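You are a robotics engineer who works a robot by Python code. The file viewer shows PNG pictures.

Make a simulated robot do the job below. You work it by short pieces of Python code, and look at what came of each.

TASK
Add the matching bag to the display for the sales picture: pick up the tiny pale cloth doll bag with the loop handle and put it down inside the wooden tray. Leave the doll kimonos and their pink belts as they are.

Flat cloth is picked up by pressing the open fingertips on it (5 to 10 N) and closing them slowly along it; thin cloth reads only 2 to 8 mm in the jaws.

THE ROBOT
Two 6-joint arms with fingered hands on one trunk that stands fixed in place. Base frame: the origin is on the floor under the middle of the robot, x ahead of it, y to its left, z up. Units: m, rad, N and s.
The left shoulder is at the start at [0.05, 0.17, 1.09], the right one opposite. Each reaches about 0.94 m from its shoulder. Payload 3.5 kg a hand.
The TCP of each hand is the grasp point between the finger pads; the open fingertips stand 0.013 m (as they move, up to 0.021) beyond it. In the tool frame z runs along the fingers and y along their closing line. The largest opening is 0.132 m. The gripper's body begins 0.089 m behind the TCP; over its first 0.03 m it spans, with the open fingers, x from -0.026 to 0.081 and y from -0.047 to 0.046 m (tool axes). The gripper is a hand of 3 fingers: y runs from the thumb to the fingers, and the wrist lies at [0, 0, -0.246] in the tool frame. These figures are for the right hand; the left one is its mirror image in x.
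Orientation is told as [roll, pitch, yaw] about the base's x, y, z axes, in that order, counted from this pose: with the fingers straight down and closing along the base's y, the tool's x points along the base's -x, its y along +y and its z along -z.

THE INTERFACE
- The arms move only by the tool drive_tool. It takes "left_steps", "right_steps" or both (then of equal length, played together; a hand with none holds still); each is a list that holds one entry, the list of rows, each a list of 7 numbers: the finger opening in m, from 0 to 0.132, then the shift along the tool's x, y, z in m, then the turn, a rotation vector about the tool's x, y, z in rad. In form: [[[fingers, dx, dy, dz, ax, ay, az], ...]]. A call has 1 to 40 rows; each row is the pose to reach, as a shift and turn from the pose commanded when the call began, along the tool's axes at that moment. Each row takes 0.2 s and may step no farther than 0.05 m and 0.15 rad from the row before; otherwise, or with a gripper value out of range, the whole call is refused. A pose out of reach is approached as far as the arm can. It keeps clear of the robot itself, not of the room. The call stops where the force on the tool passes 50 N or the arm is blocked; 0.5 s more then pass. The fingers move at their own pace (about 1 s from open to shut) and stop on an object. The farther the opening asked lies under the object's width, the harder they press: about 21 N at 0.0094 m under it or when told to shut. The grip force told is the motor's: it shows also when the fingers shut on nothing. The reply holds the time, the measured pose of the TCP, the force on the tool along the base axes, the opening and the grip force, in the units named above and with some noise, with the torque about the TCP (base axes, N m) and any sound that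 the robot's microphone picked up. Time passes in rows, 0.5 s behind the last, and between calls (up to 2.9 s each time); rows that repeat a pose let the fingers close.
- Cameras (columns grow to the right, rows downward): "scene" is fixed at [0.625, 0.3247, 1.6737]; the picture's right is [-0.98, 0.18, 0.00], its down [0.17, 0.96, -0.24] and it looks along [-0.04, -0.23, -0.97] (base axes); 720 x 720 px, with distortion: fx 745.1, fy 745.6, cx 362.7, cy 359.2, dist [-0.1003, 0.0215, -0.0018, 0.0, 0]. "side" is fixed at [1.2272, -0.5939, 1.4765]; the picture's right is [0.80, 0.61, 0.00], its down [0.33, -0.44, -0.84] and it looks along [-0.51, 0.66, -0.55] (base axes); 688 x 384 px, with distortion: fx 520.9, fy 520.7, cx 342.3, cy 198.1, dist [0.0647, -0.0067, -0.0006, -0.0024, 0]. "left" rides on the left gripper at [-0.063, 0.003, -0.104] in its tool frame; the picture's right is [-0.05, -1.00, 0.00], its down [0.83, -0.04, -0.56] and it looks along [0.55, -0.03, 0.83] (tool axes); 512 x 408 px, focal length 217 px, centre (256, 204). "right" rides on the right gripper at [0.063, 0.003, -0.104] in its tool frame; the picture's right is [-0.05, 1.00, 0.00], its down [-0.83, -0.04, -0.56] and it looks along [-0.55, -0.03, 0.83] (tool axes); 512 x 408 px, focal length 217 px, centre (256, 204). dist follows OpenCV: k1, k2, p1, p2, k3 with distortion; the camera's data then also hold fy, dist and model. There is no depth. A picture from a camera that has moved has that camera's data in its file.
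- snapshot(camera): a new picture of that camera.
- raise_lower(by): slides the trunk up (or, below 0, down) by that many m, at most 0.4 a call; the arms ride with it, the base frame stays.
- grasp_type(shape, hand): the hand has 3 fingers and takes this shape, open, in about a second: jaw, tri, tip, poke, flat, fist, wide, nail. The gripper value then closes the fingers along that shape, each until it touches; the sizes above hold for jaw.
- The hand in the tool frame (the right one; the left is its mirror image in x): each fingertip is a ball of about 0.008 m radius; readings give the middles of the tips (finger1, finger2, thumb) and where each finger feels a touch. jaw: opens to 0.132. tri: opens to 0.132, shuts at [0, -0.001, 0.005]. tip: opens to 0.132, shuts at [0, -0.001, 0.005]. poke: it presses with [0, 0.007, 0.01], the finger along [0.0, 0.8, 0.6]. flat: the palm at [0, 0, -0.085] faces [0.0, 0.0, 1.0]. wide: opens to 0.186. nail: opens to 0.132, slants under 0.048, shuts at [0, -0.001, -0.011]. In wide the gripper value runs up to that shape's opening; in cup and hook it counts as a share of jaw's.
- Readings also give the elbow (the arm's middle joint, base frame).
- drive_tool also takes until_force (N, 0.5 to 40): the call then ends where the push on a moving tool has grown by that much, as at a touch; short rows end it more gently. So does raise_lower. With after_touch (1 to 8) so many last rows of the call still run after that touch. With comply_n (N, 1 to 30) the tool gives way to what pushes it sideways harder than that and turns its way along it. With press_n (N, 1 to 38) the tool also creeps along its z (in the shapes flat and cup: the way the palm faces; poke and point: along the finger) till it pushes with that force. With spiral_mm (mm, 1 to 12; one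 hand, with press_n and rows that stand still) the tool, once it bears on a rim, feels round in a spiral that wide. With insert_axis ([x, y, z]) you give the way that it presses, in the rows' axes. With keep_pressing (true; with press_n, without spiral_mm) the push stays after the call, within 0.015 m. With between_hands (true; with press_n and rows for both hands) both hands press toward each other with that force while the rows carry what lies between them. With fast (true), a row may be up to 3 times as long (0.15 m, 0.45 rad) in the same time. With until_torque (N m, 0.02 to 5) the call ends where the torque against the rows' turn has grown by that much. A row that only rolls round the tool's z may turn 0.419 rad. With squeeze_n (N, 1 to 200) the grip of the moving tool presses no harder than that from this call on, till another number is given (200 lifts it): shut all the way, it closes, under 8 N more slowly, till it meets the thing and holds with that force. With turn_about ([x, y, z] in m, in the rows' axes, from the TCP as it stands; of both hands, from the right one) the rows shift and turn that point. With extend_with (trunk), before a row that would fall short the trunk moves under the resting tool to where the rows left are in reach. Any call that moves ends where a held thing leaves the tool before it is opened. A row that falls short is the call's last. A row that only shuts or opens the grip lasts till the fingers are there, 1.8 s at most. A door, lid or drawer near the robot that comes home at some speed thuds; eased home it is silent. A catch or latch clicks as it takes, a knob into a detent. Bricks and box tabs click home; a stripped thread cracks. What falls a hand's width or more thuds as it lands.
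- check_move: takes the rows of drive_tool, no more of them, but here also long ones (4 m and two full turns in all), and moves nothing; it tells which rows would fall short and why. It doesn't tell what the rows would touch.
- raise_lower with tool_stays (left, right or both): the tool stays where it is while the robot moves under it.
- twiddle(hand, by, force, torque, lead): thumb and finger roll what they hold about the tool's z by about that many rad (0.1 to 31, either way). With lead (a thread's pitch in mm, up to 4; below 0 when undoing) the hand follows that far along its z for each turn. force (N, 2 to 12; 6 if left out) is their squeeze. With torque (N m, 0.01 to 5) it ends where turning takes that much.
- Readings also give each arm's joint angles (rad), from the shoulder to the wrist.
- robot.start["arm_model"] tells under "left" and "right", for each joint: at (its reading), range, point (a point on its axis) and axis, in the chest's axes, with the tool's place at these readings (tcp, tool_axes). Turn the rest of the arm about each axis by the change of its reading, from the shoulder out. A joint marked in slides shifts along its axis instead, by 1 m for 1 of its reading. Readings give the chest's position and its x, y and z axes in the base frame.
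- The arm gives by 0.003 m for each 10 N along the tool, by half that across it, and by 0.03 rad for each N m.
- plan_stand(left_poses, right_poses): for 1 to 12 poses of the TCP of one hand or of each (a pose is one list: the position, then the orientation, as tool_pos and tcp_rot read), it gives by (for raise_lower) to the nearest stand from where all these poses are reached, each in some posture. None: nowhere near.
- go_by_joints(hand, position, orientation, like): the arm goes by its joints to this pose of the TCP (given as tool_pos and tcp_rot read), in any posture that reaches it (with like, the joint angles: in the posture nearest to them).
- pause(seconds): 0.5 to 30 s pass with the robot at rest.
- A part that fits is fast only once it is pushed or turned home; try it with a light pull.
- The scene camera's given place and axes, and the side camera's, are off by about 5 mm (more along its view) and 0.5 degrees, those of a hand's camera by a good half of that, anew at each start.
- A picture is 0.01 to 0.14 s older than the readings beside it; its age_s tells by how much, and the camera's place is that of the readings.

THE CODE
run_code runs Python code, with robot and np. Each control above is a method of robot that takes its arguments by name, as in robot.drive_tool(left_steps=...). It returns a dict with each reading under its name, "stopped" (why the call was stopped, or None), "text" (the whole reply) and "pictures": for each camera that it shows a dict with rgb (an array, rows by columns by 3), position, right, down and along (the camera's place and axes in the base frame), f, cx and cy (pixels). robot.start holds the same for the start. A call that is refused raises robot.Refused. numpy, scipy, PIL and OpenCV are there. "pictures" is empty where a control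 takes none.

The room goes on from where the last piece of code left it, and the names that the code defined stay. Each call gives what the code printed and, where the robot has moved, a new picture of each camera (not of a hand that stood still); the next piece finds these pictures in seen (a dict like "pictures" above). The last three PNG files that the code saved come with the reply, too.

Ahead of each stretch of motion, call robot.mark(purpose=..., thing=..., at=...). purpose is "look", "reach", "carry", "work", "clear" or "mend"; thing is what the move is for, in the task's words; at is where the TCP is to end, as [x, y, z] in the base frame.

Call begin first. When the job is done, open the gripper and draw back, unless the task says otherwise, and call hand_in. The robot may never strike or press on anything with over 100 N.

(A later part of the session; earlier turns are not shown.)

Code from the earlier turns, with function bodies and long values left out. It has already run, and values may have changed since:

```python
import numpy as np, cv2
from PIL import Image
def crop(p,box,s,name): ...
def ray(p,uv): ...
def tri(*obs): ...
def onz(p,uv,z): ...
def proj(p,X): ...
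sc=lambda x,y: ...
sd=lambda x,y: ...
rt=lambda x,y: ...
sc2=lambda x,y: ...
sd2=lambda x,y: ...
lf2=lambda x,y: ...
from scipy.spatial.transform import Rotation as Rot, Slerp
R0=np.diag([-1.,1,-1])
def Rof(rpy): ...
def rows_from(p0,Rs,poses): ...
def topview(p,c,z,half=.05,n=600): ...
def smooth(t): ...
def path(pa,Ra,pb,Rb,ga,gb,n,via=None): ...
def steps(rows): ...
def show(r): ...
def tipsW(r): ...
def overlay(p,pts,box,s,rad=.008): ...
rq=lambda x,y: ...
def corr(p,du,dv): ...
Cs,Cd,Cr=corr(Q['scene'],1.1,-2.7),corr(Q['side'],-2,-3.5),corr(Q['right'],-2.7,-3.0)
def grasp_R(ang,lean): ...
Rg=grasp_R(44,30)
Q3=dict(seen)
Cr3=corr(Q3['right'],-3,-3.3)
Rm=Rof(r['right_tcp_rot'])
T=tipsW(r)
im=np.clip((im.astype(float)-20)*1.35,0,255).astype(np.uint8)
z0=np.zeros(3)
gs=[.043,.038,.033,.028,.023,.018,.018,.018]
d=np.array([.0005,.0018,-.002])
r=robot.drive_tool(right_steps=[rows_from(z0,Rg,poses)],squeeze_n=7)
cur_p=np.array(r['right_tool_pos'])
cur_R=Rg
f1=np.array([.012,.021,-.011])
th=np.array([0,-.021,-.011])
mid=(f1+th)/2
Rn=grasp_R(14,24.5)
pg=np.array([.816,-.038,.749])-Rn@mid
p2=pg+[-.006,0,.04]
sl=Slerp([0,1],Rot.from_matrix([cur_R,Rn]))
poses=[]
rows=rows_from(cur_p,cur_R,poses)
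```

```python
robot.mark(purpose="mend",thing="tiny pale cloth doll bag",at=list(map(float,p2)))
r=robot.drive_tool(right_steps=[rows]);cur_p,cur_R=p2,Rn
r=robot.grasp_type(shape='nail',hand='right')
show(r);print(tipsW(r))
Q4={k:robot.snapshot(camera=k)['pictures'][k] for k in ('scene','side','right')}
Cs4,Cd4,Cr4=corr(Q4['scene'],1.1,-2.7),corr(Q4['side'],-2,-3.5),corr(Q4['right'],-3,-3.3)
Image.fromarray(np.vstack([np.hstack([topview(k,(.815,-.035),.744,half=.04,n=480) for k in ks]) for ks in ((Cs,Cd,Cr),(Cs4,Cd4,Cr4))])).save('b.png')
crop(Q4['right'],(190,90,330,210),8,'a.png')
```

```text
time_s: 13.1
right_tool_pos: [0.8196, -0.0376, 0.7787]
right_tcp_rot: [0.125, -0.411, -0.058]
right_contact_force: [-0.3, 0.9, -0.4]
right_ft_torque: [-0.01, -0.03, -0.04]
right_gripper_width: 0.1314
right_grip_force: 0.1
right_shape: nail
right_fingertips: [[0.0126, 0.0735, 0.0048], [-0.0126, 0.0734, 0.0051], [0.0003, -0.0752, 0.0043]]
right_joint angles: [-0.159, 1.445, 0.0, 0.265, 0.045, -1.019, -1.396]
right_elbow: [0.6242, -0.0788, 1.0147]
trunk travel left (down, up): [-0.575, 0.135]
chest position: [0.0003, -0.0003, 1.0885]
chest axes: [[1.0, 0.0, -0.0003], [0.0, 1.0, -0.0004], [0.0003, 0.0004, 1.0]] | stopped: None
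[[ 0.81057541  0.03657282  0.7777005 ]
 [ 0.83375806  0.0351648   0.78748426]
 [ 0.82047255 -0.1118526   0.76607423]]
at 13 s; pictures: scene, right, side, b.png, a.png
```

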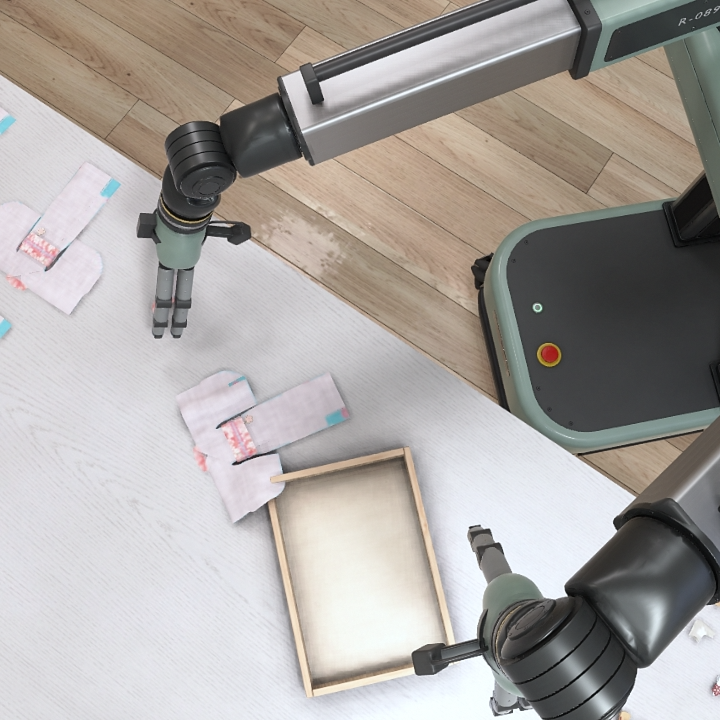

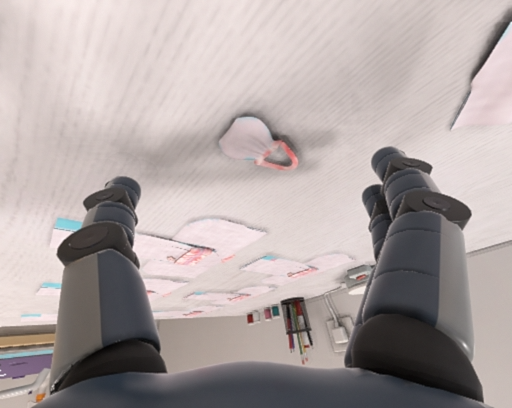

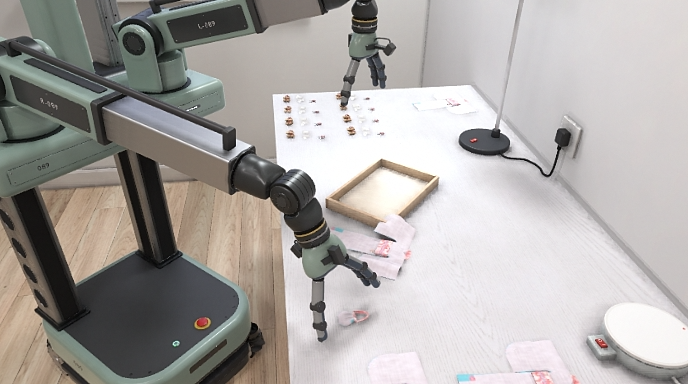

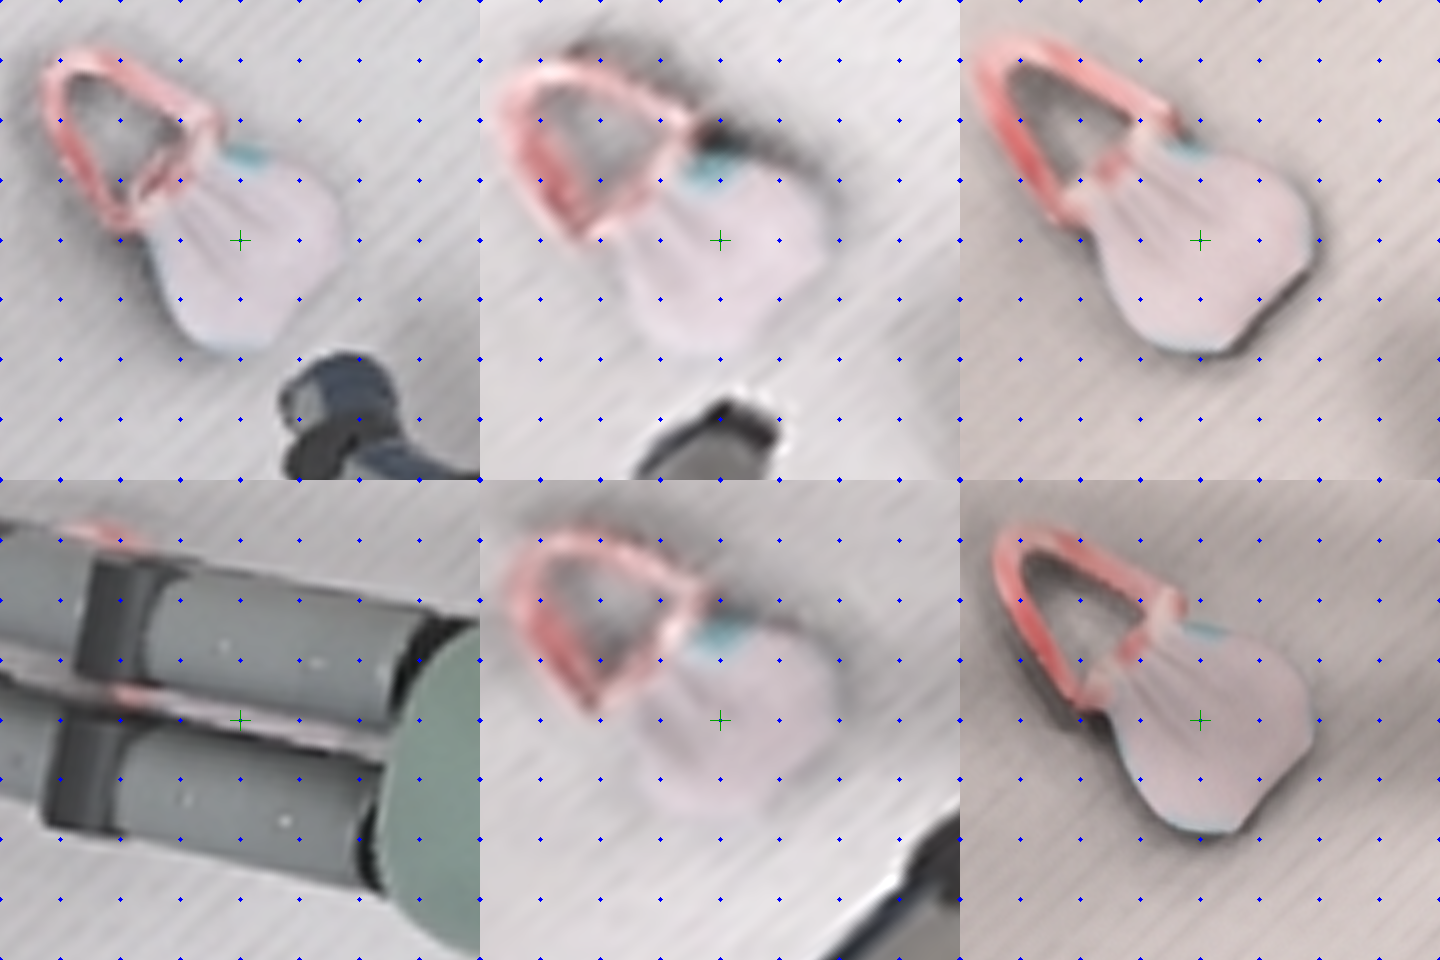

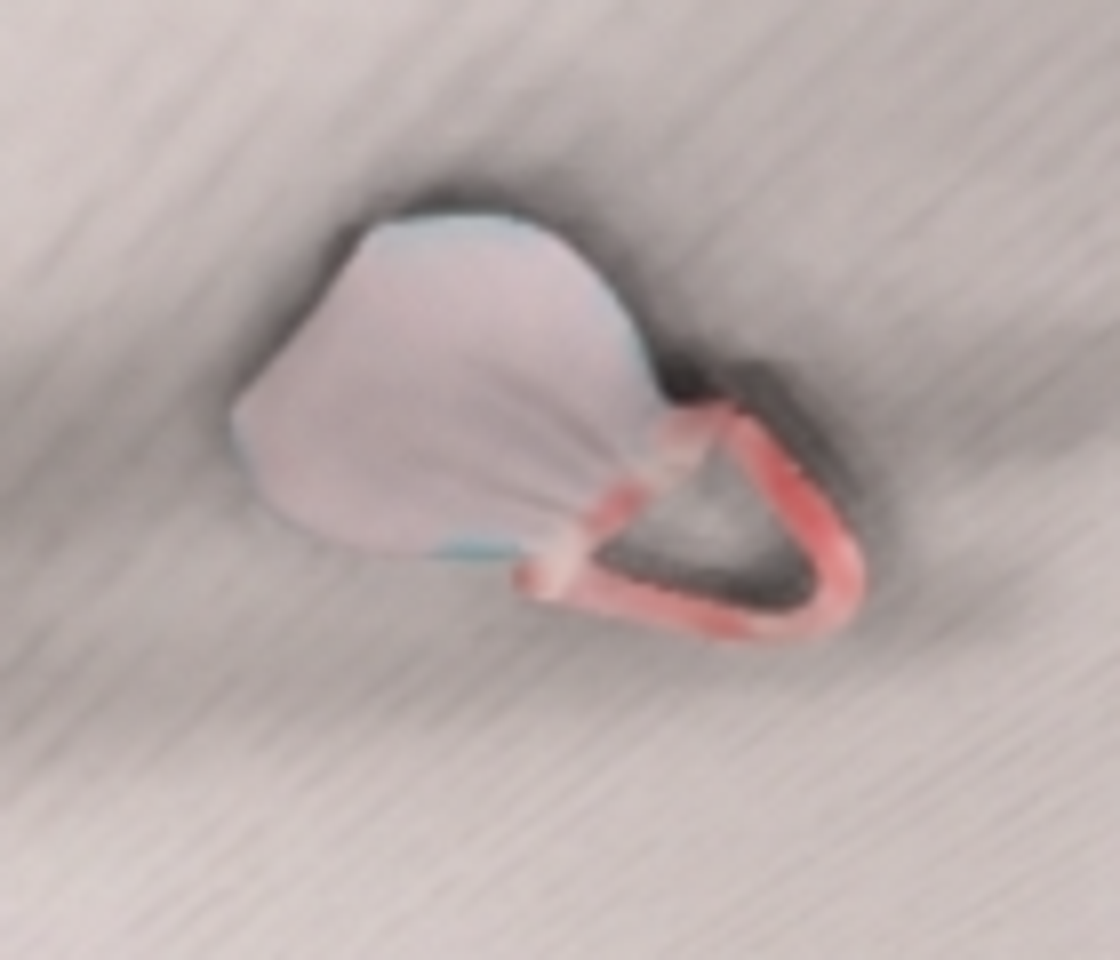

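```python
pg=np.array([.8145,-.0368,.749])-Rn@mid
p3=np.r_[pg[:2],.764]
poses=[(g,cur_p+(p3-cur_p)*np.array([b,b,a]),Rn) for g,a,b in [(.10,.05,.3),(.07,.15,.6),(.044,.3,.85),(.044,.6,1),(.044,1,1)]]
robot.mark(purpose="mend",thing="tiny pale cloth doll bag",at=list(map(float,p3)))
r=robot.drive_tool(right_steps=[rows_from(cur_p,cur_R,poses)]);cur_p=p3
show(r);T=tipsW(r);print(T)
Q5={k:robot.snapshot(camera=k)['pictures'][k] for k in ('side','right')}
Cr5=corr(Q5['right'],-3,-3.3)
im=overlay(Cr5,list(T),(165,110,345,260),7)
Image.fromarray(np.clip((im.astype(float)-15)*1.35,0,255).astype(np.uint8)).save('a.png')
crop(Q5['side'],(305,270,385,345),12,'b.png')
```

```text
time_s: 14.7
right_tool_pos: [0.8245, -0.0351, 0.7623]
right_tcp_rot: [0.125, -0.411, -0.058]
right_contact_force: [-0.4, -0.3, 0.4]
right_ft_torque: [0.0, 0.03, -0.02]
right_gripper_width: 0.0529
right_grip_force: 0.0
right_shape: nail
right_fingertips: [[0.012, 0.0309, -0.0109], [-0.0119, 0.0306, -0.0115], [0.0006, -0.0358, -0.0059]]
right_joint angles: [-0.161, 1.422, 0.0, 0.271, 0.045, -0.997, -1.396]
right_elbow: [0.627, -0.0737, 1.0026]
right joints allow a turn about the tool's z of: [4.363, -1.571]
trunk travel left (down, up): [-0.575, 0.135]
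chest position: [0.0003, -0.0003, 1.0885]
chest axes: [[1.0, 0.0, -0.0003], [0.0, 1.0, -0.0004], [0.0003, 0.0004, 1.0]] | stopped: None
[[ 0.80936612 -0.00487194  0.77095161]
 [ 0.83099481 -0.00650091  0.78101174]
 [ 0.82129456 -0.0712312   0.76333509]]
at 15 s; pictures: scene, right, side, a.png, b.png
```

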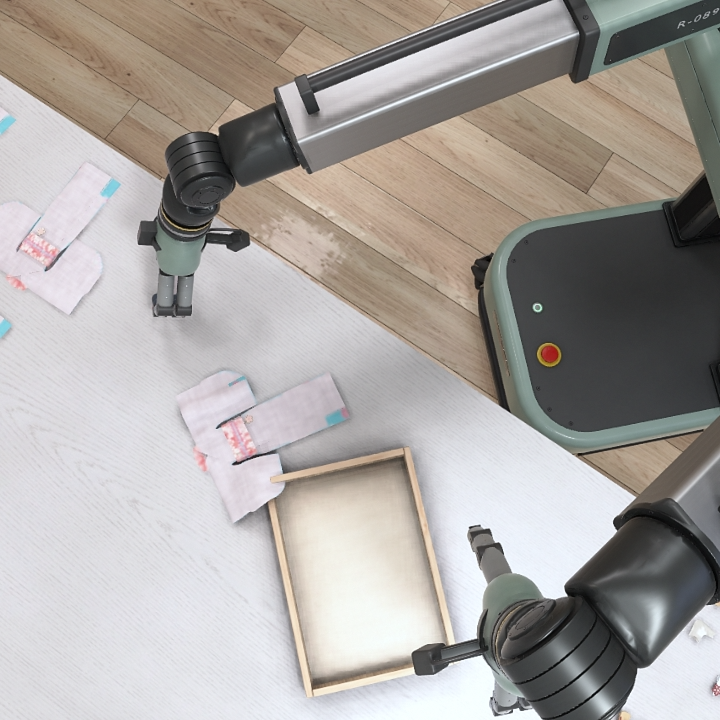

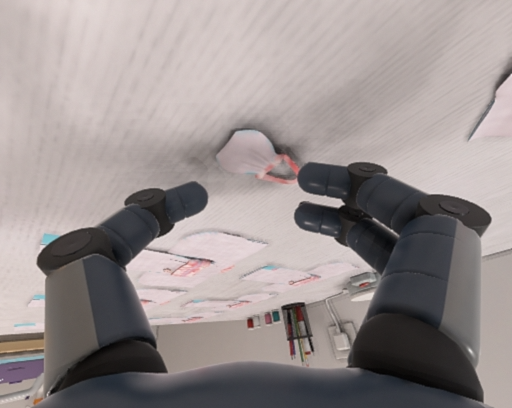

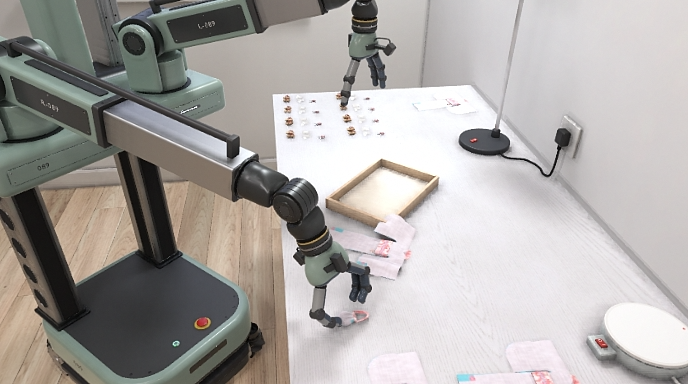

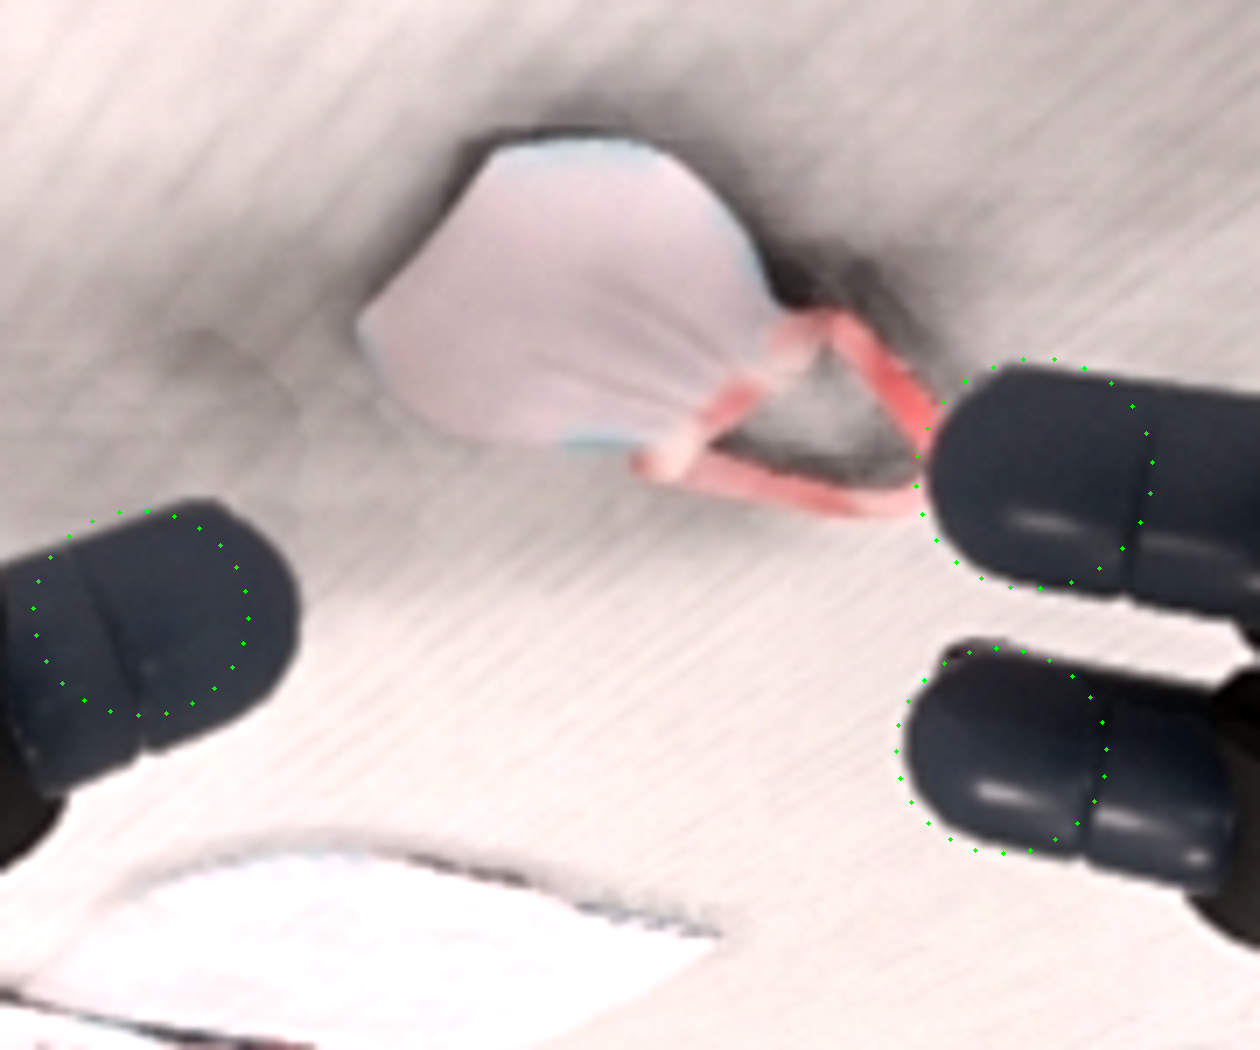

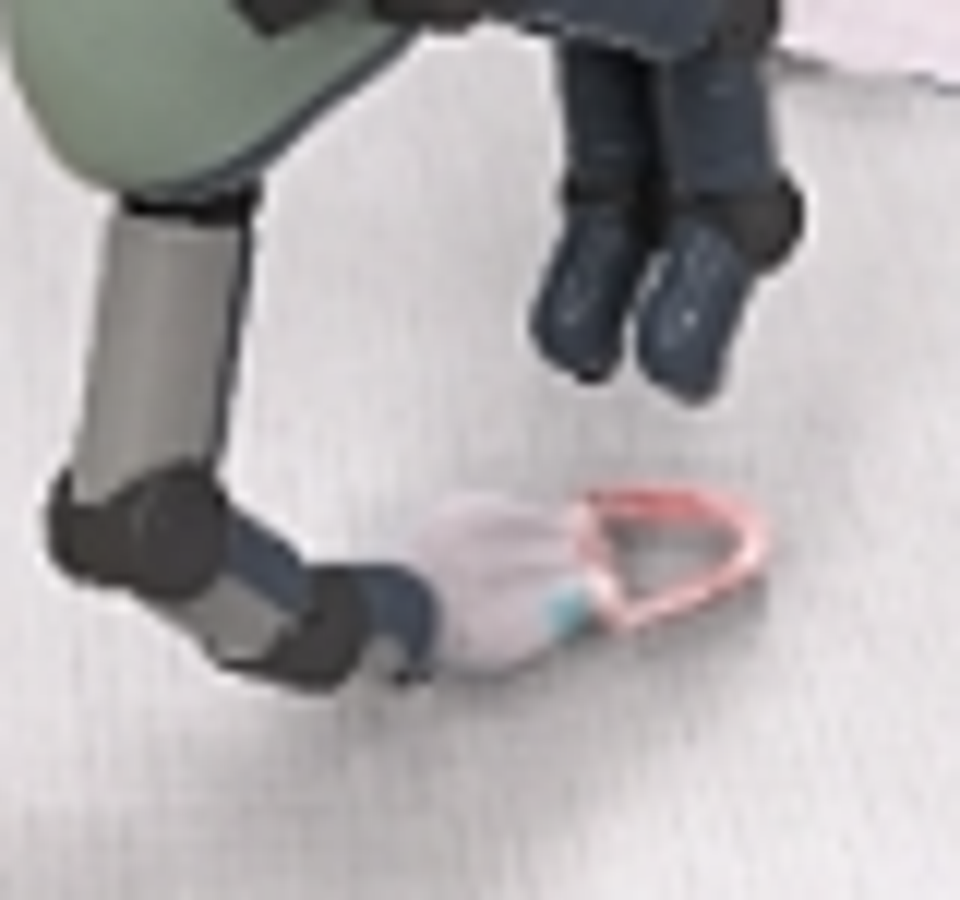

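```python
s=robot.snapshot(camera='right');show(s)
Cr5=corr(s['pictures']['right'],-3,-3.3)
if 'right_fingertips' in s: T=tipsW(s)
print(T)
ims=[]
for z in (.742,.745):
    im=topview(Cr5,(.815,-.035),z,half=.05,n=600)
    px=lambda X:(int(300-(X[1]+.035)*6000),int(300-(X[0]-.815)*6000))
    cv2.line(im,px(T[0]),px(T[2]),(0,200,0),1)
    for X in T:
        cv2.circle(im,px(X),48,(0,200,0),1)
    for X,sg in zip(T,(-1,-1,1)):
        cv2.arrowedLine(im,px(X),px(X+sg*.012*Rn[:,1]),(255,0,0),1)
    ims.append(im)
Image.fromarray(np.hstack(ims)).save('b.png')
im=overlay(Cr5,list(T),(110,110,420,260),5)
Image.fromarray(np.clip(255*(im/255.)**.55,0,255).astype(np.uint8)).save('a.png')
```

```text
taken | stopped: None
[[ 0.80936612 -0.00487194  0.77095161]
 [ 0.83099481 -0.00650091  0.78101174]
 [ 0.82129456 -0.0712312   0.76333509]]
at 15 s; pictures: b.png, a.png
```

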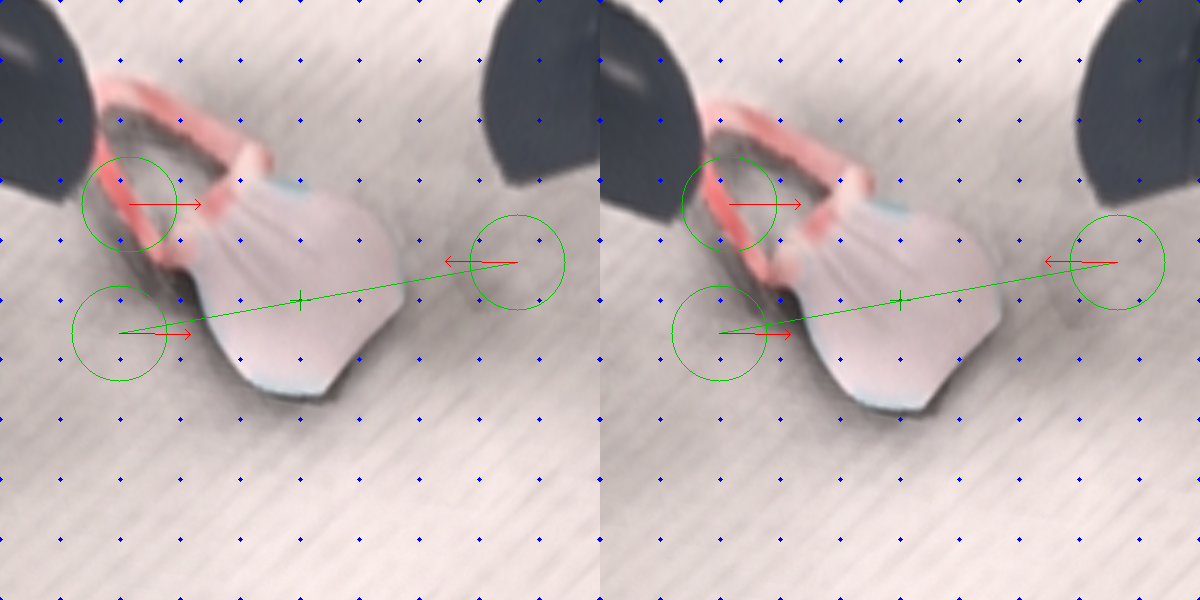

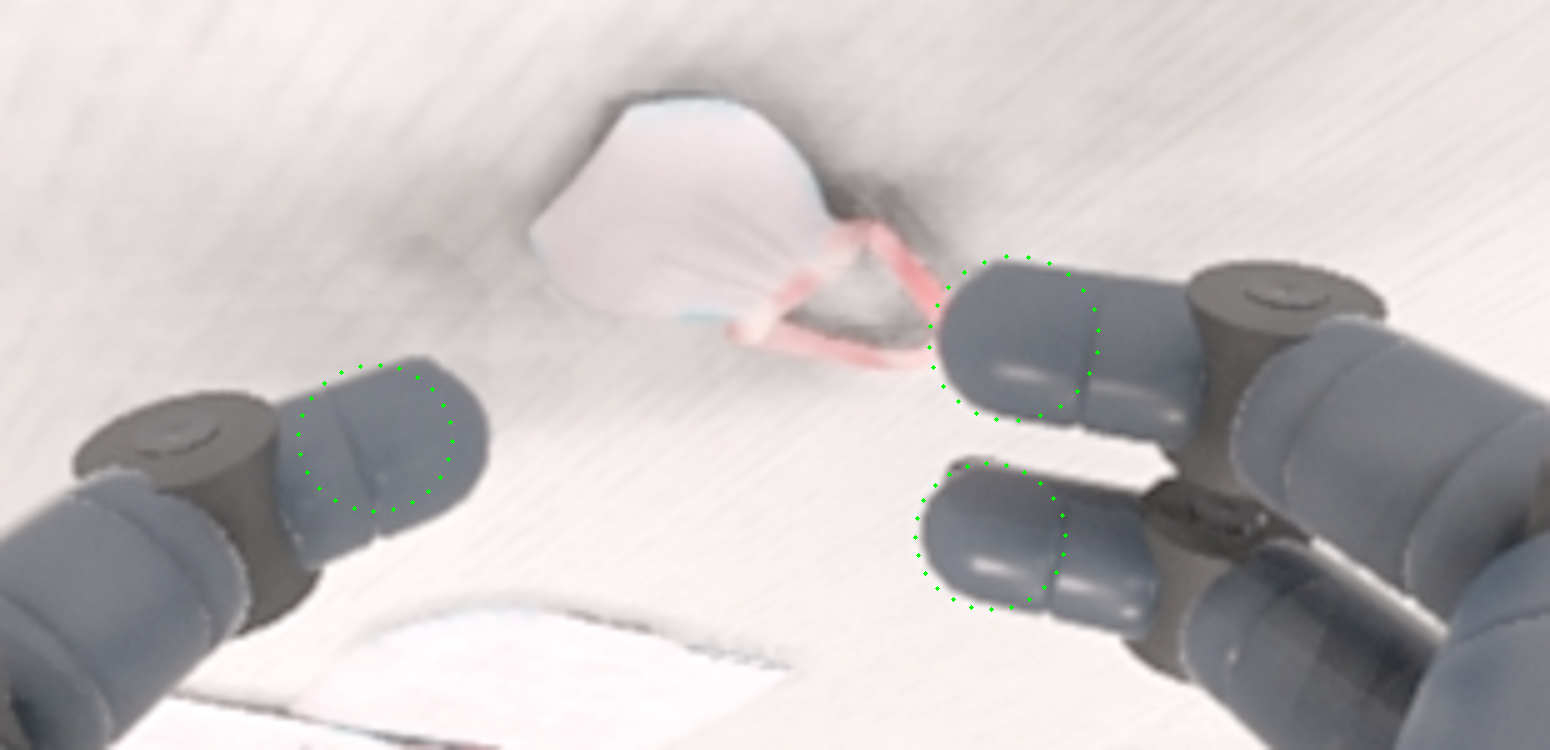

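```python
sh=np.array([-.0035,-.0008,0])
poses=[(.044,cur_p+sh*min(1,i/3)+[0,0,-.003*i],Rn) for i in range(1,11)]
robot.mark(purpose="mend",thing="tiny pale cloth doll bag",at=[.821,-.036,.743])
r=robot.drive_tool(right_steps=[rows_from(cur_p,cur_R,poses)],until_force=3)
show(r);T=tipsW(r);print(T)
Q6={k:robot.snapshot(camera=k)['pictures'][k] for k in ('side','right')}
Cr6=corr(Q6['right'],-3,-3.3)
im=overlay(Cr6,list(T),(150,120,360,250),7)
Image.fromarray(np.clip(255*(im/255.)**.7,0,255).astype(np.uint8)).save('a.png')
crop(Q6['side'],(305,270,385,345),12,'b.png')
```

```text
time_s: 17.3
right_tool_pos: [0.8195, -0.0362, 0.7422]
right_tcp_rot: [0.121, -0.41, -0.056]
right_contact_force: [-0.8, -0.3, 1.4]
right_ft_torque: [-0.09, -0.02, 0.0]
right_gripper_width: 0.0437
right_grip_force: 0.1
right_shape: nail
right_fingertips: [[0.0122, 0.03, -0.0107], [-0.0123, 0.0291, -0.0116], [0.0001, -0.0308, -0.0121]]
right_touch: [-, -, [0.0045, -0.0334, -0.004]]
right_joint angles: [-0.161, 1.393, 0.0, 0.271, 0.044, -0.967, -1.398]
right_elbow: [0.6228, -0.0788, 0.9854]
right joints allow a turn about the tool's z of: [4.363, -1.571]
trunk travel left (down, up): [-0.575, 0.135]
chest position: [0.0001, -0.0003, 1.0884]
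chest axes: [[1.0, 0.0, -0.0001], [0.0, 1.0, -0.0005], [0.0001, 0.0005, 1.0]]
stopped in row 10 (right hand): the force on the tool changed by as much as was asked; the commanded pose now lies on the row's line, as far along as the tool got | stopped: stopped in row 10 (right hand): the force on the tool changed by as much as was asked; the commanded pose now lies on the row's line, as far along as the tool got
[[ 0.80425476 -0.00681153  0.75039944]
 [ 0.82632058 -0.00905214  0.76088511]
 [ 0.81431458 -0.06799494  0.74976657]]
at 17 s; pictures: scene, right, side, a.png, b.png
```

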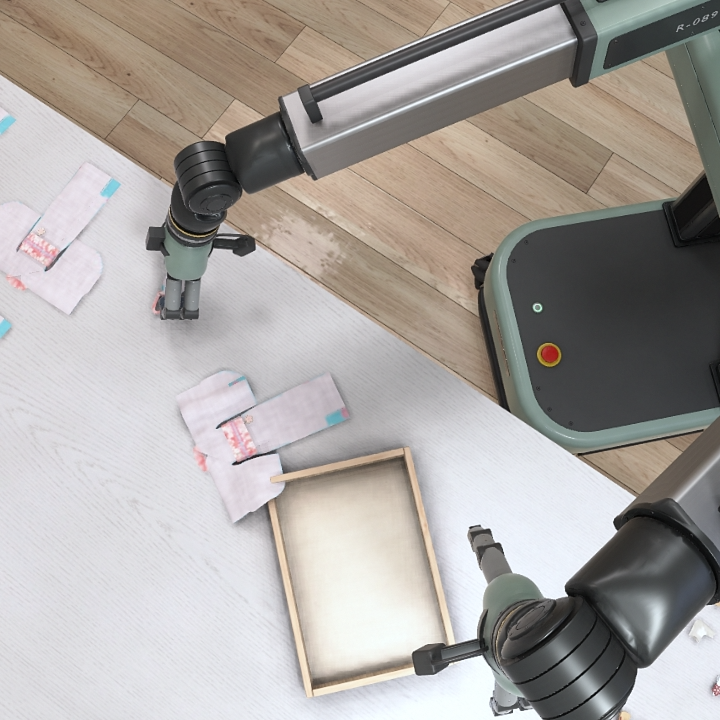

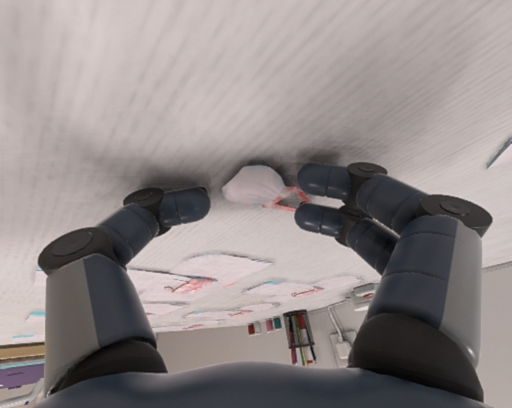

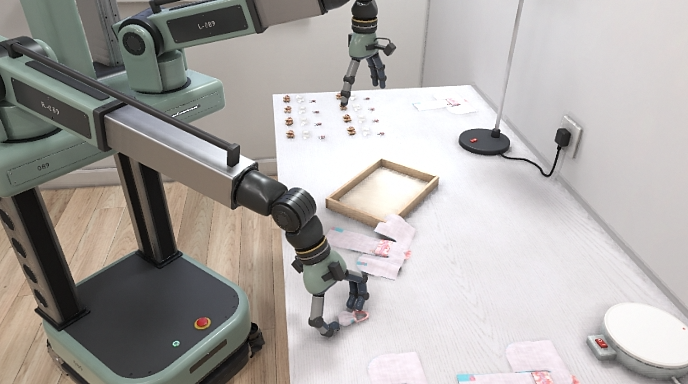

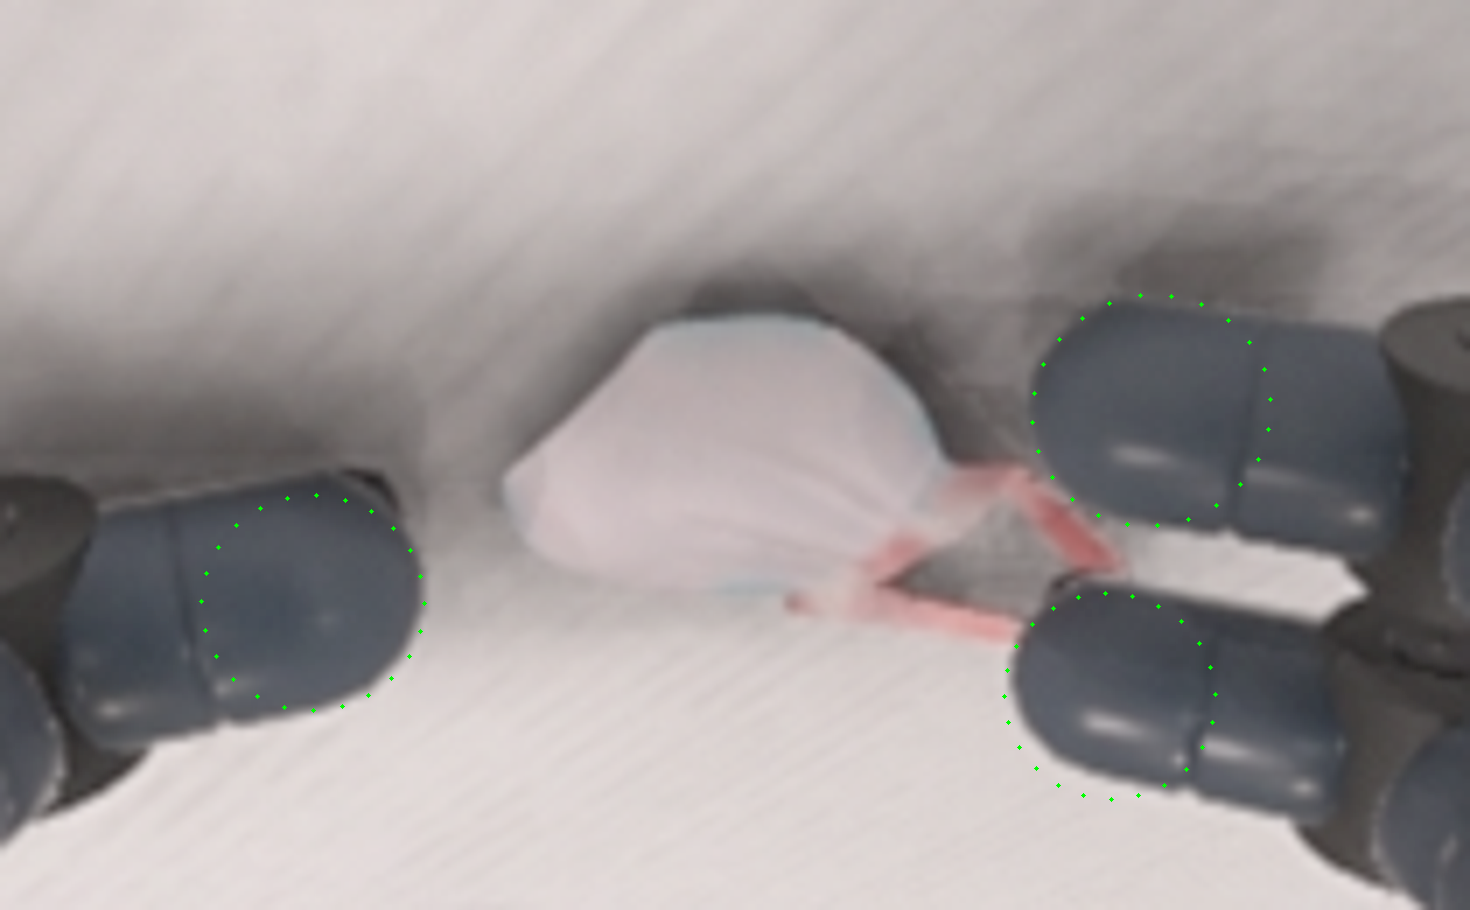

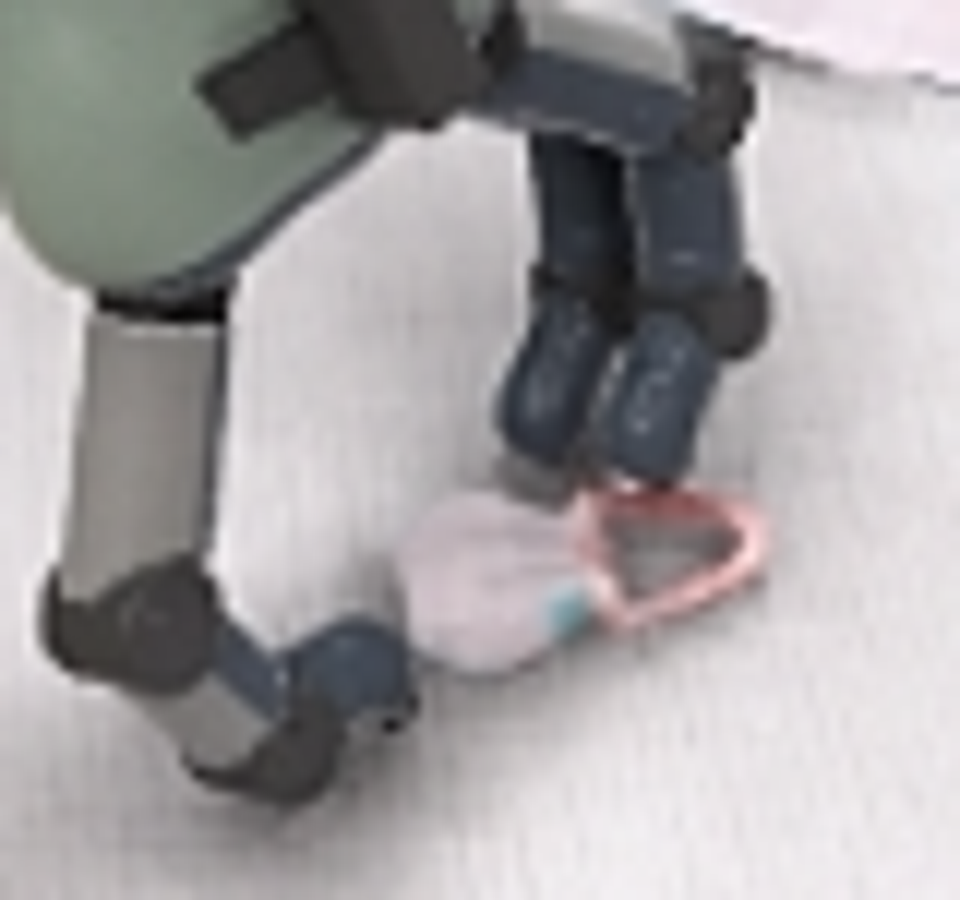

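```python
d=np.array([.001,0,-.001])
gs=[.044,.044,.014,.014,.014,.014,.014]
poses=[(g,d*min(1,(i+1)/3),Rn) for i,g in enumerate(gs)]
robot.mark(purpose="mend",thing="tiny pale cloth doll bag",at=[.821,-.036,.741])
r=robot.drive_tool(right_steps=[rows_from(z0,Rn,poses)],squeeze_n=5,press_n=3)
show(r);T=tipsW(r);print(T)
def look(r,box=(150,120,360,250),sbox=(305,270,385,345)):
    Q={k:robot.snapshot(camera=k)['pictures'][k] for k in ('side','right')}
    im=overlay(corr(Q['right'],-3,-3.3),[],box,7)
    Image.fromarray(np.clip(255*(im/255.)**.7,0,255).astype(np.uint8)).save('a.png')
    crop(Q['side'],sbox,10,'b.png')
look(r)
```

```text
time_s: 20.6
right_tool_pos: [0.8208, -0.0385, 0.7412]
right_tcp_rot: [0.127, -0.408, -0.058]
right_contact_force: [-0.6, 1.3, 3.8]
right_mean force: [-0.2, 1.33, 3.18]
right_ft_torque: [0.03, 0.04, -0.03]
right_gripper_width: 0.0094
right_grip_force: 1.2
right_shape: nail
right_fingertips: [[0.0121, 0.0101, -0.0117], [-0.0116, 0.0101, -0.0113], [-0.0003, -0.0179, -0.012]]
right_touch: [[0.0169, 0.0052, -0.0049], -, -]
right_joint angles: [-0.157, 1.391, 0.0, 0.272, 0.047, -0.967, -1.4]
right_elbow: [0.6222, -0.0791, 0.9833]
right joints allow a turn about the tool's z of: [4.363, -1.571]
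trunk travel left (down, up): [-0.575, 0.135]
chest position: [0.0001, -0.0003, 1.0885]
chest axes: [[1.0, 0.0, 0.0], [0.0, 1.0, -0.0005], [0.0, 0.0005, 1.0]] | stopped: None
[[ 0.80510289 -0.02903742  0.74822641]
 [ 0.82698103 -0.03025703  0.75726575]
 [ 0.81614059 -0.05753766  0.75016422]]
at 21 s; pictures: scene, right, side, a.png, b.png
```

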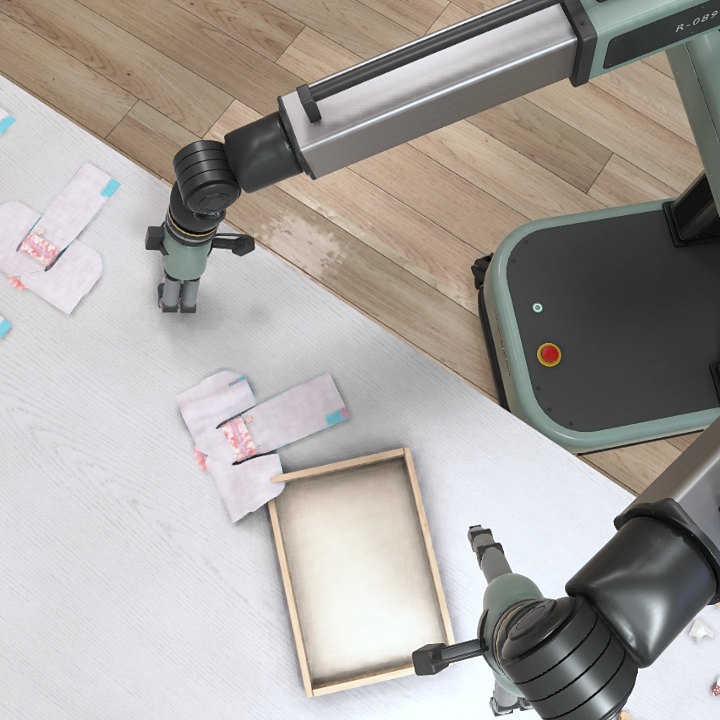

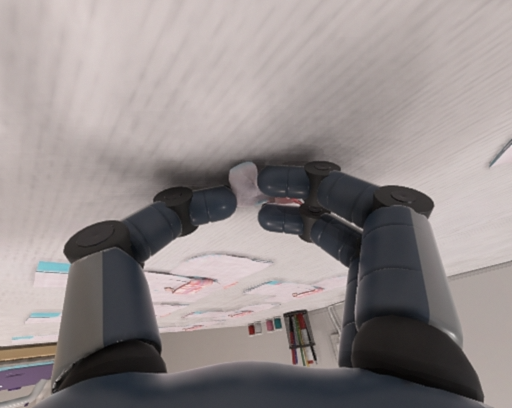

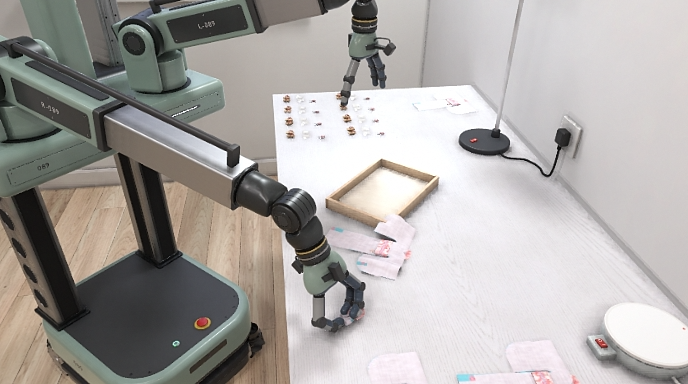

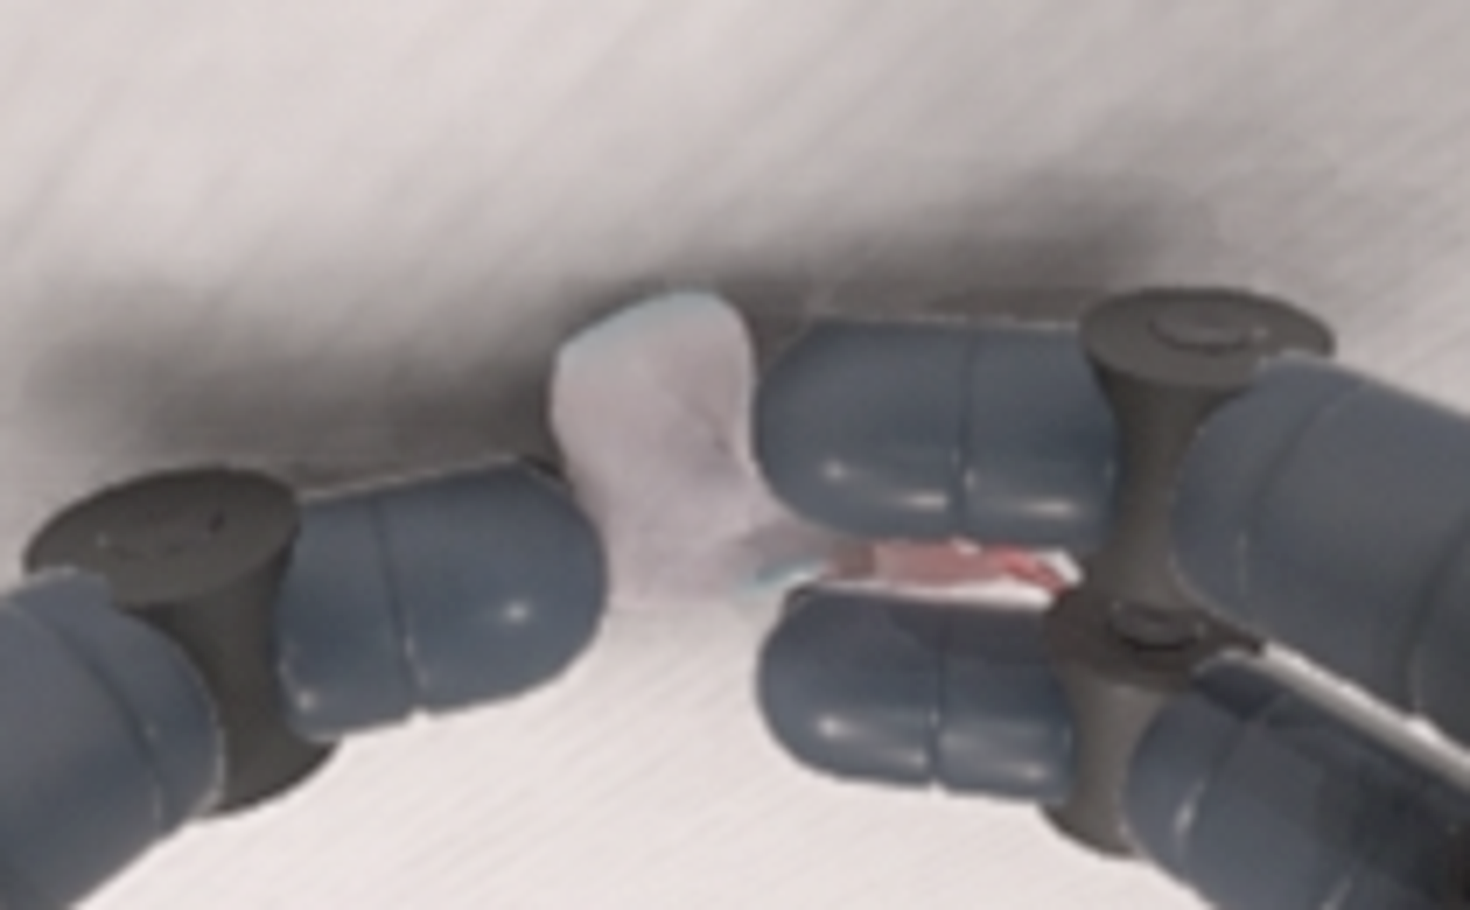

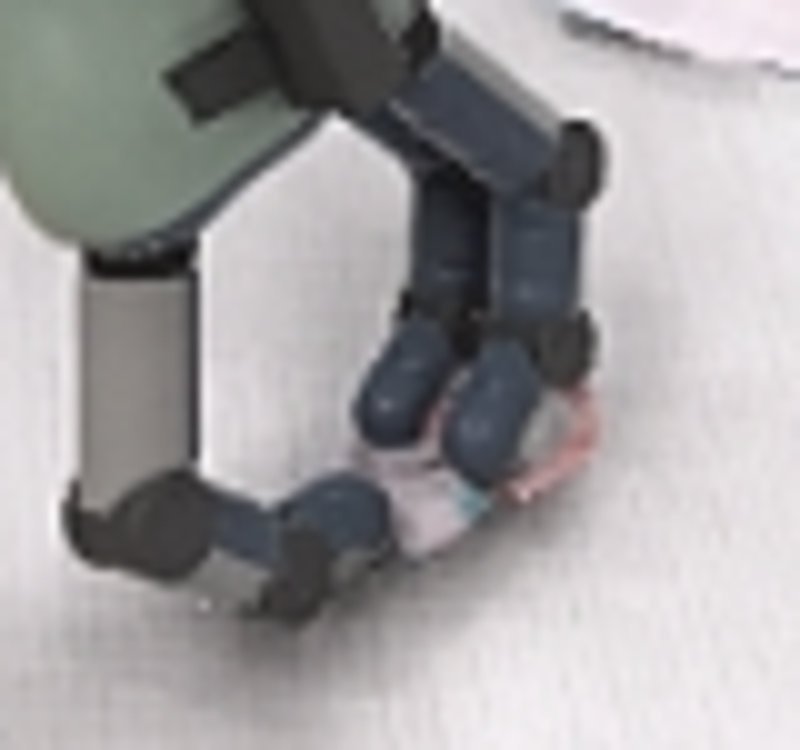

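```python
gs=[.005,0,0,0,0]
poses=[(g,z0,Rn) for g in gs]
robot.mark(purpose="mend",thing="tiny pale cloth doll bag",at=[.821,-.038,.741])
r=robot.drive_tool(right_steps=[rows_from(z0,Rn,poses)],squeeze_n=10)
show(r);T=tipsW(r);print(T)
look(r)
```

```text
time_s: 22.2
right_tool_pos: [0.8207, -0.0381, 0.7412]
right_tcp_rot: [0.127, -0.408, -0.058]
right_contact_force: [-1.3, 0.8, 4.0]
right_mean force: [-0.06, 0.82, 2.56]
right_ft_torque: [-0.03, 0.04, 0.0]
right_gripper_width: 0.0
right_grip_force: 10.0
right_shape: nail
right_fingertips: [[0.0119, 0.0027, -0.0138], [-0.0118, 0.001, -0.0122], [0.0, -0.0082, -0.0137]]
right_touch: [[0.0161, -0.0029, -0.006], -, -]
right_joint angles: [-0.159, 1.391, 0.0, 0.272, 0.047, -0.967, -1.4]
right_elbow: [0.6276, -0.0769, 0.9854]
right joints allow a turn about the tool's z of: [4.363, -1.571]
trunk travel left (down, up): [-0.575, 0.135]
chest position: [0.0, -0.0003, 1.0885]
chest axes: [[1.0, 0.0, 0.0], [0.0, 1.0, -0.0005], [0.0, 0.0005, 1.0]] | stopped: None
[[ 0.80429138 -0.0362153   0.74935752]
 [ 0.82663737 -0.03899898  0.75710659]
 [ 0.81515634 -0.04766392  0.75272082]]
at 22 s; pictures: scene, right, side, a.png, b.png
```

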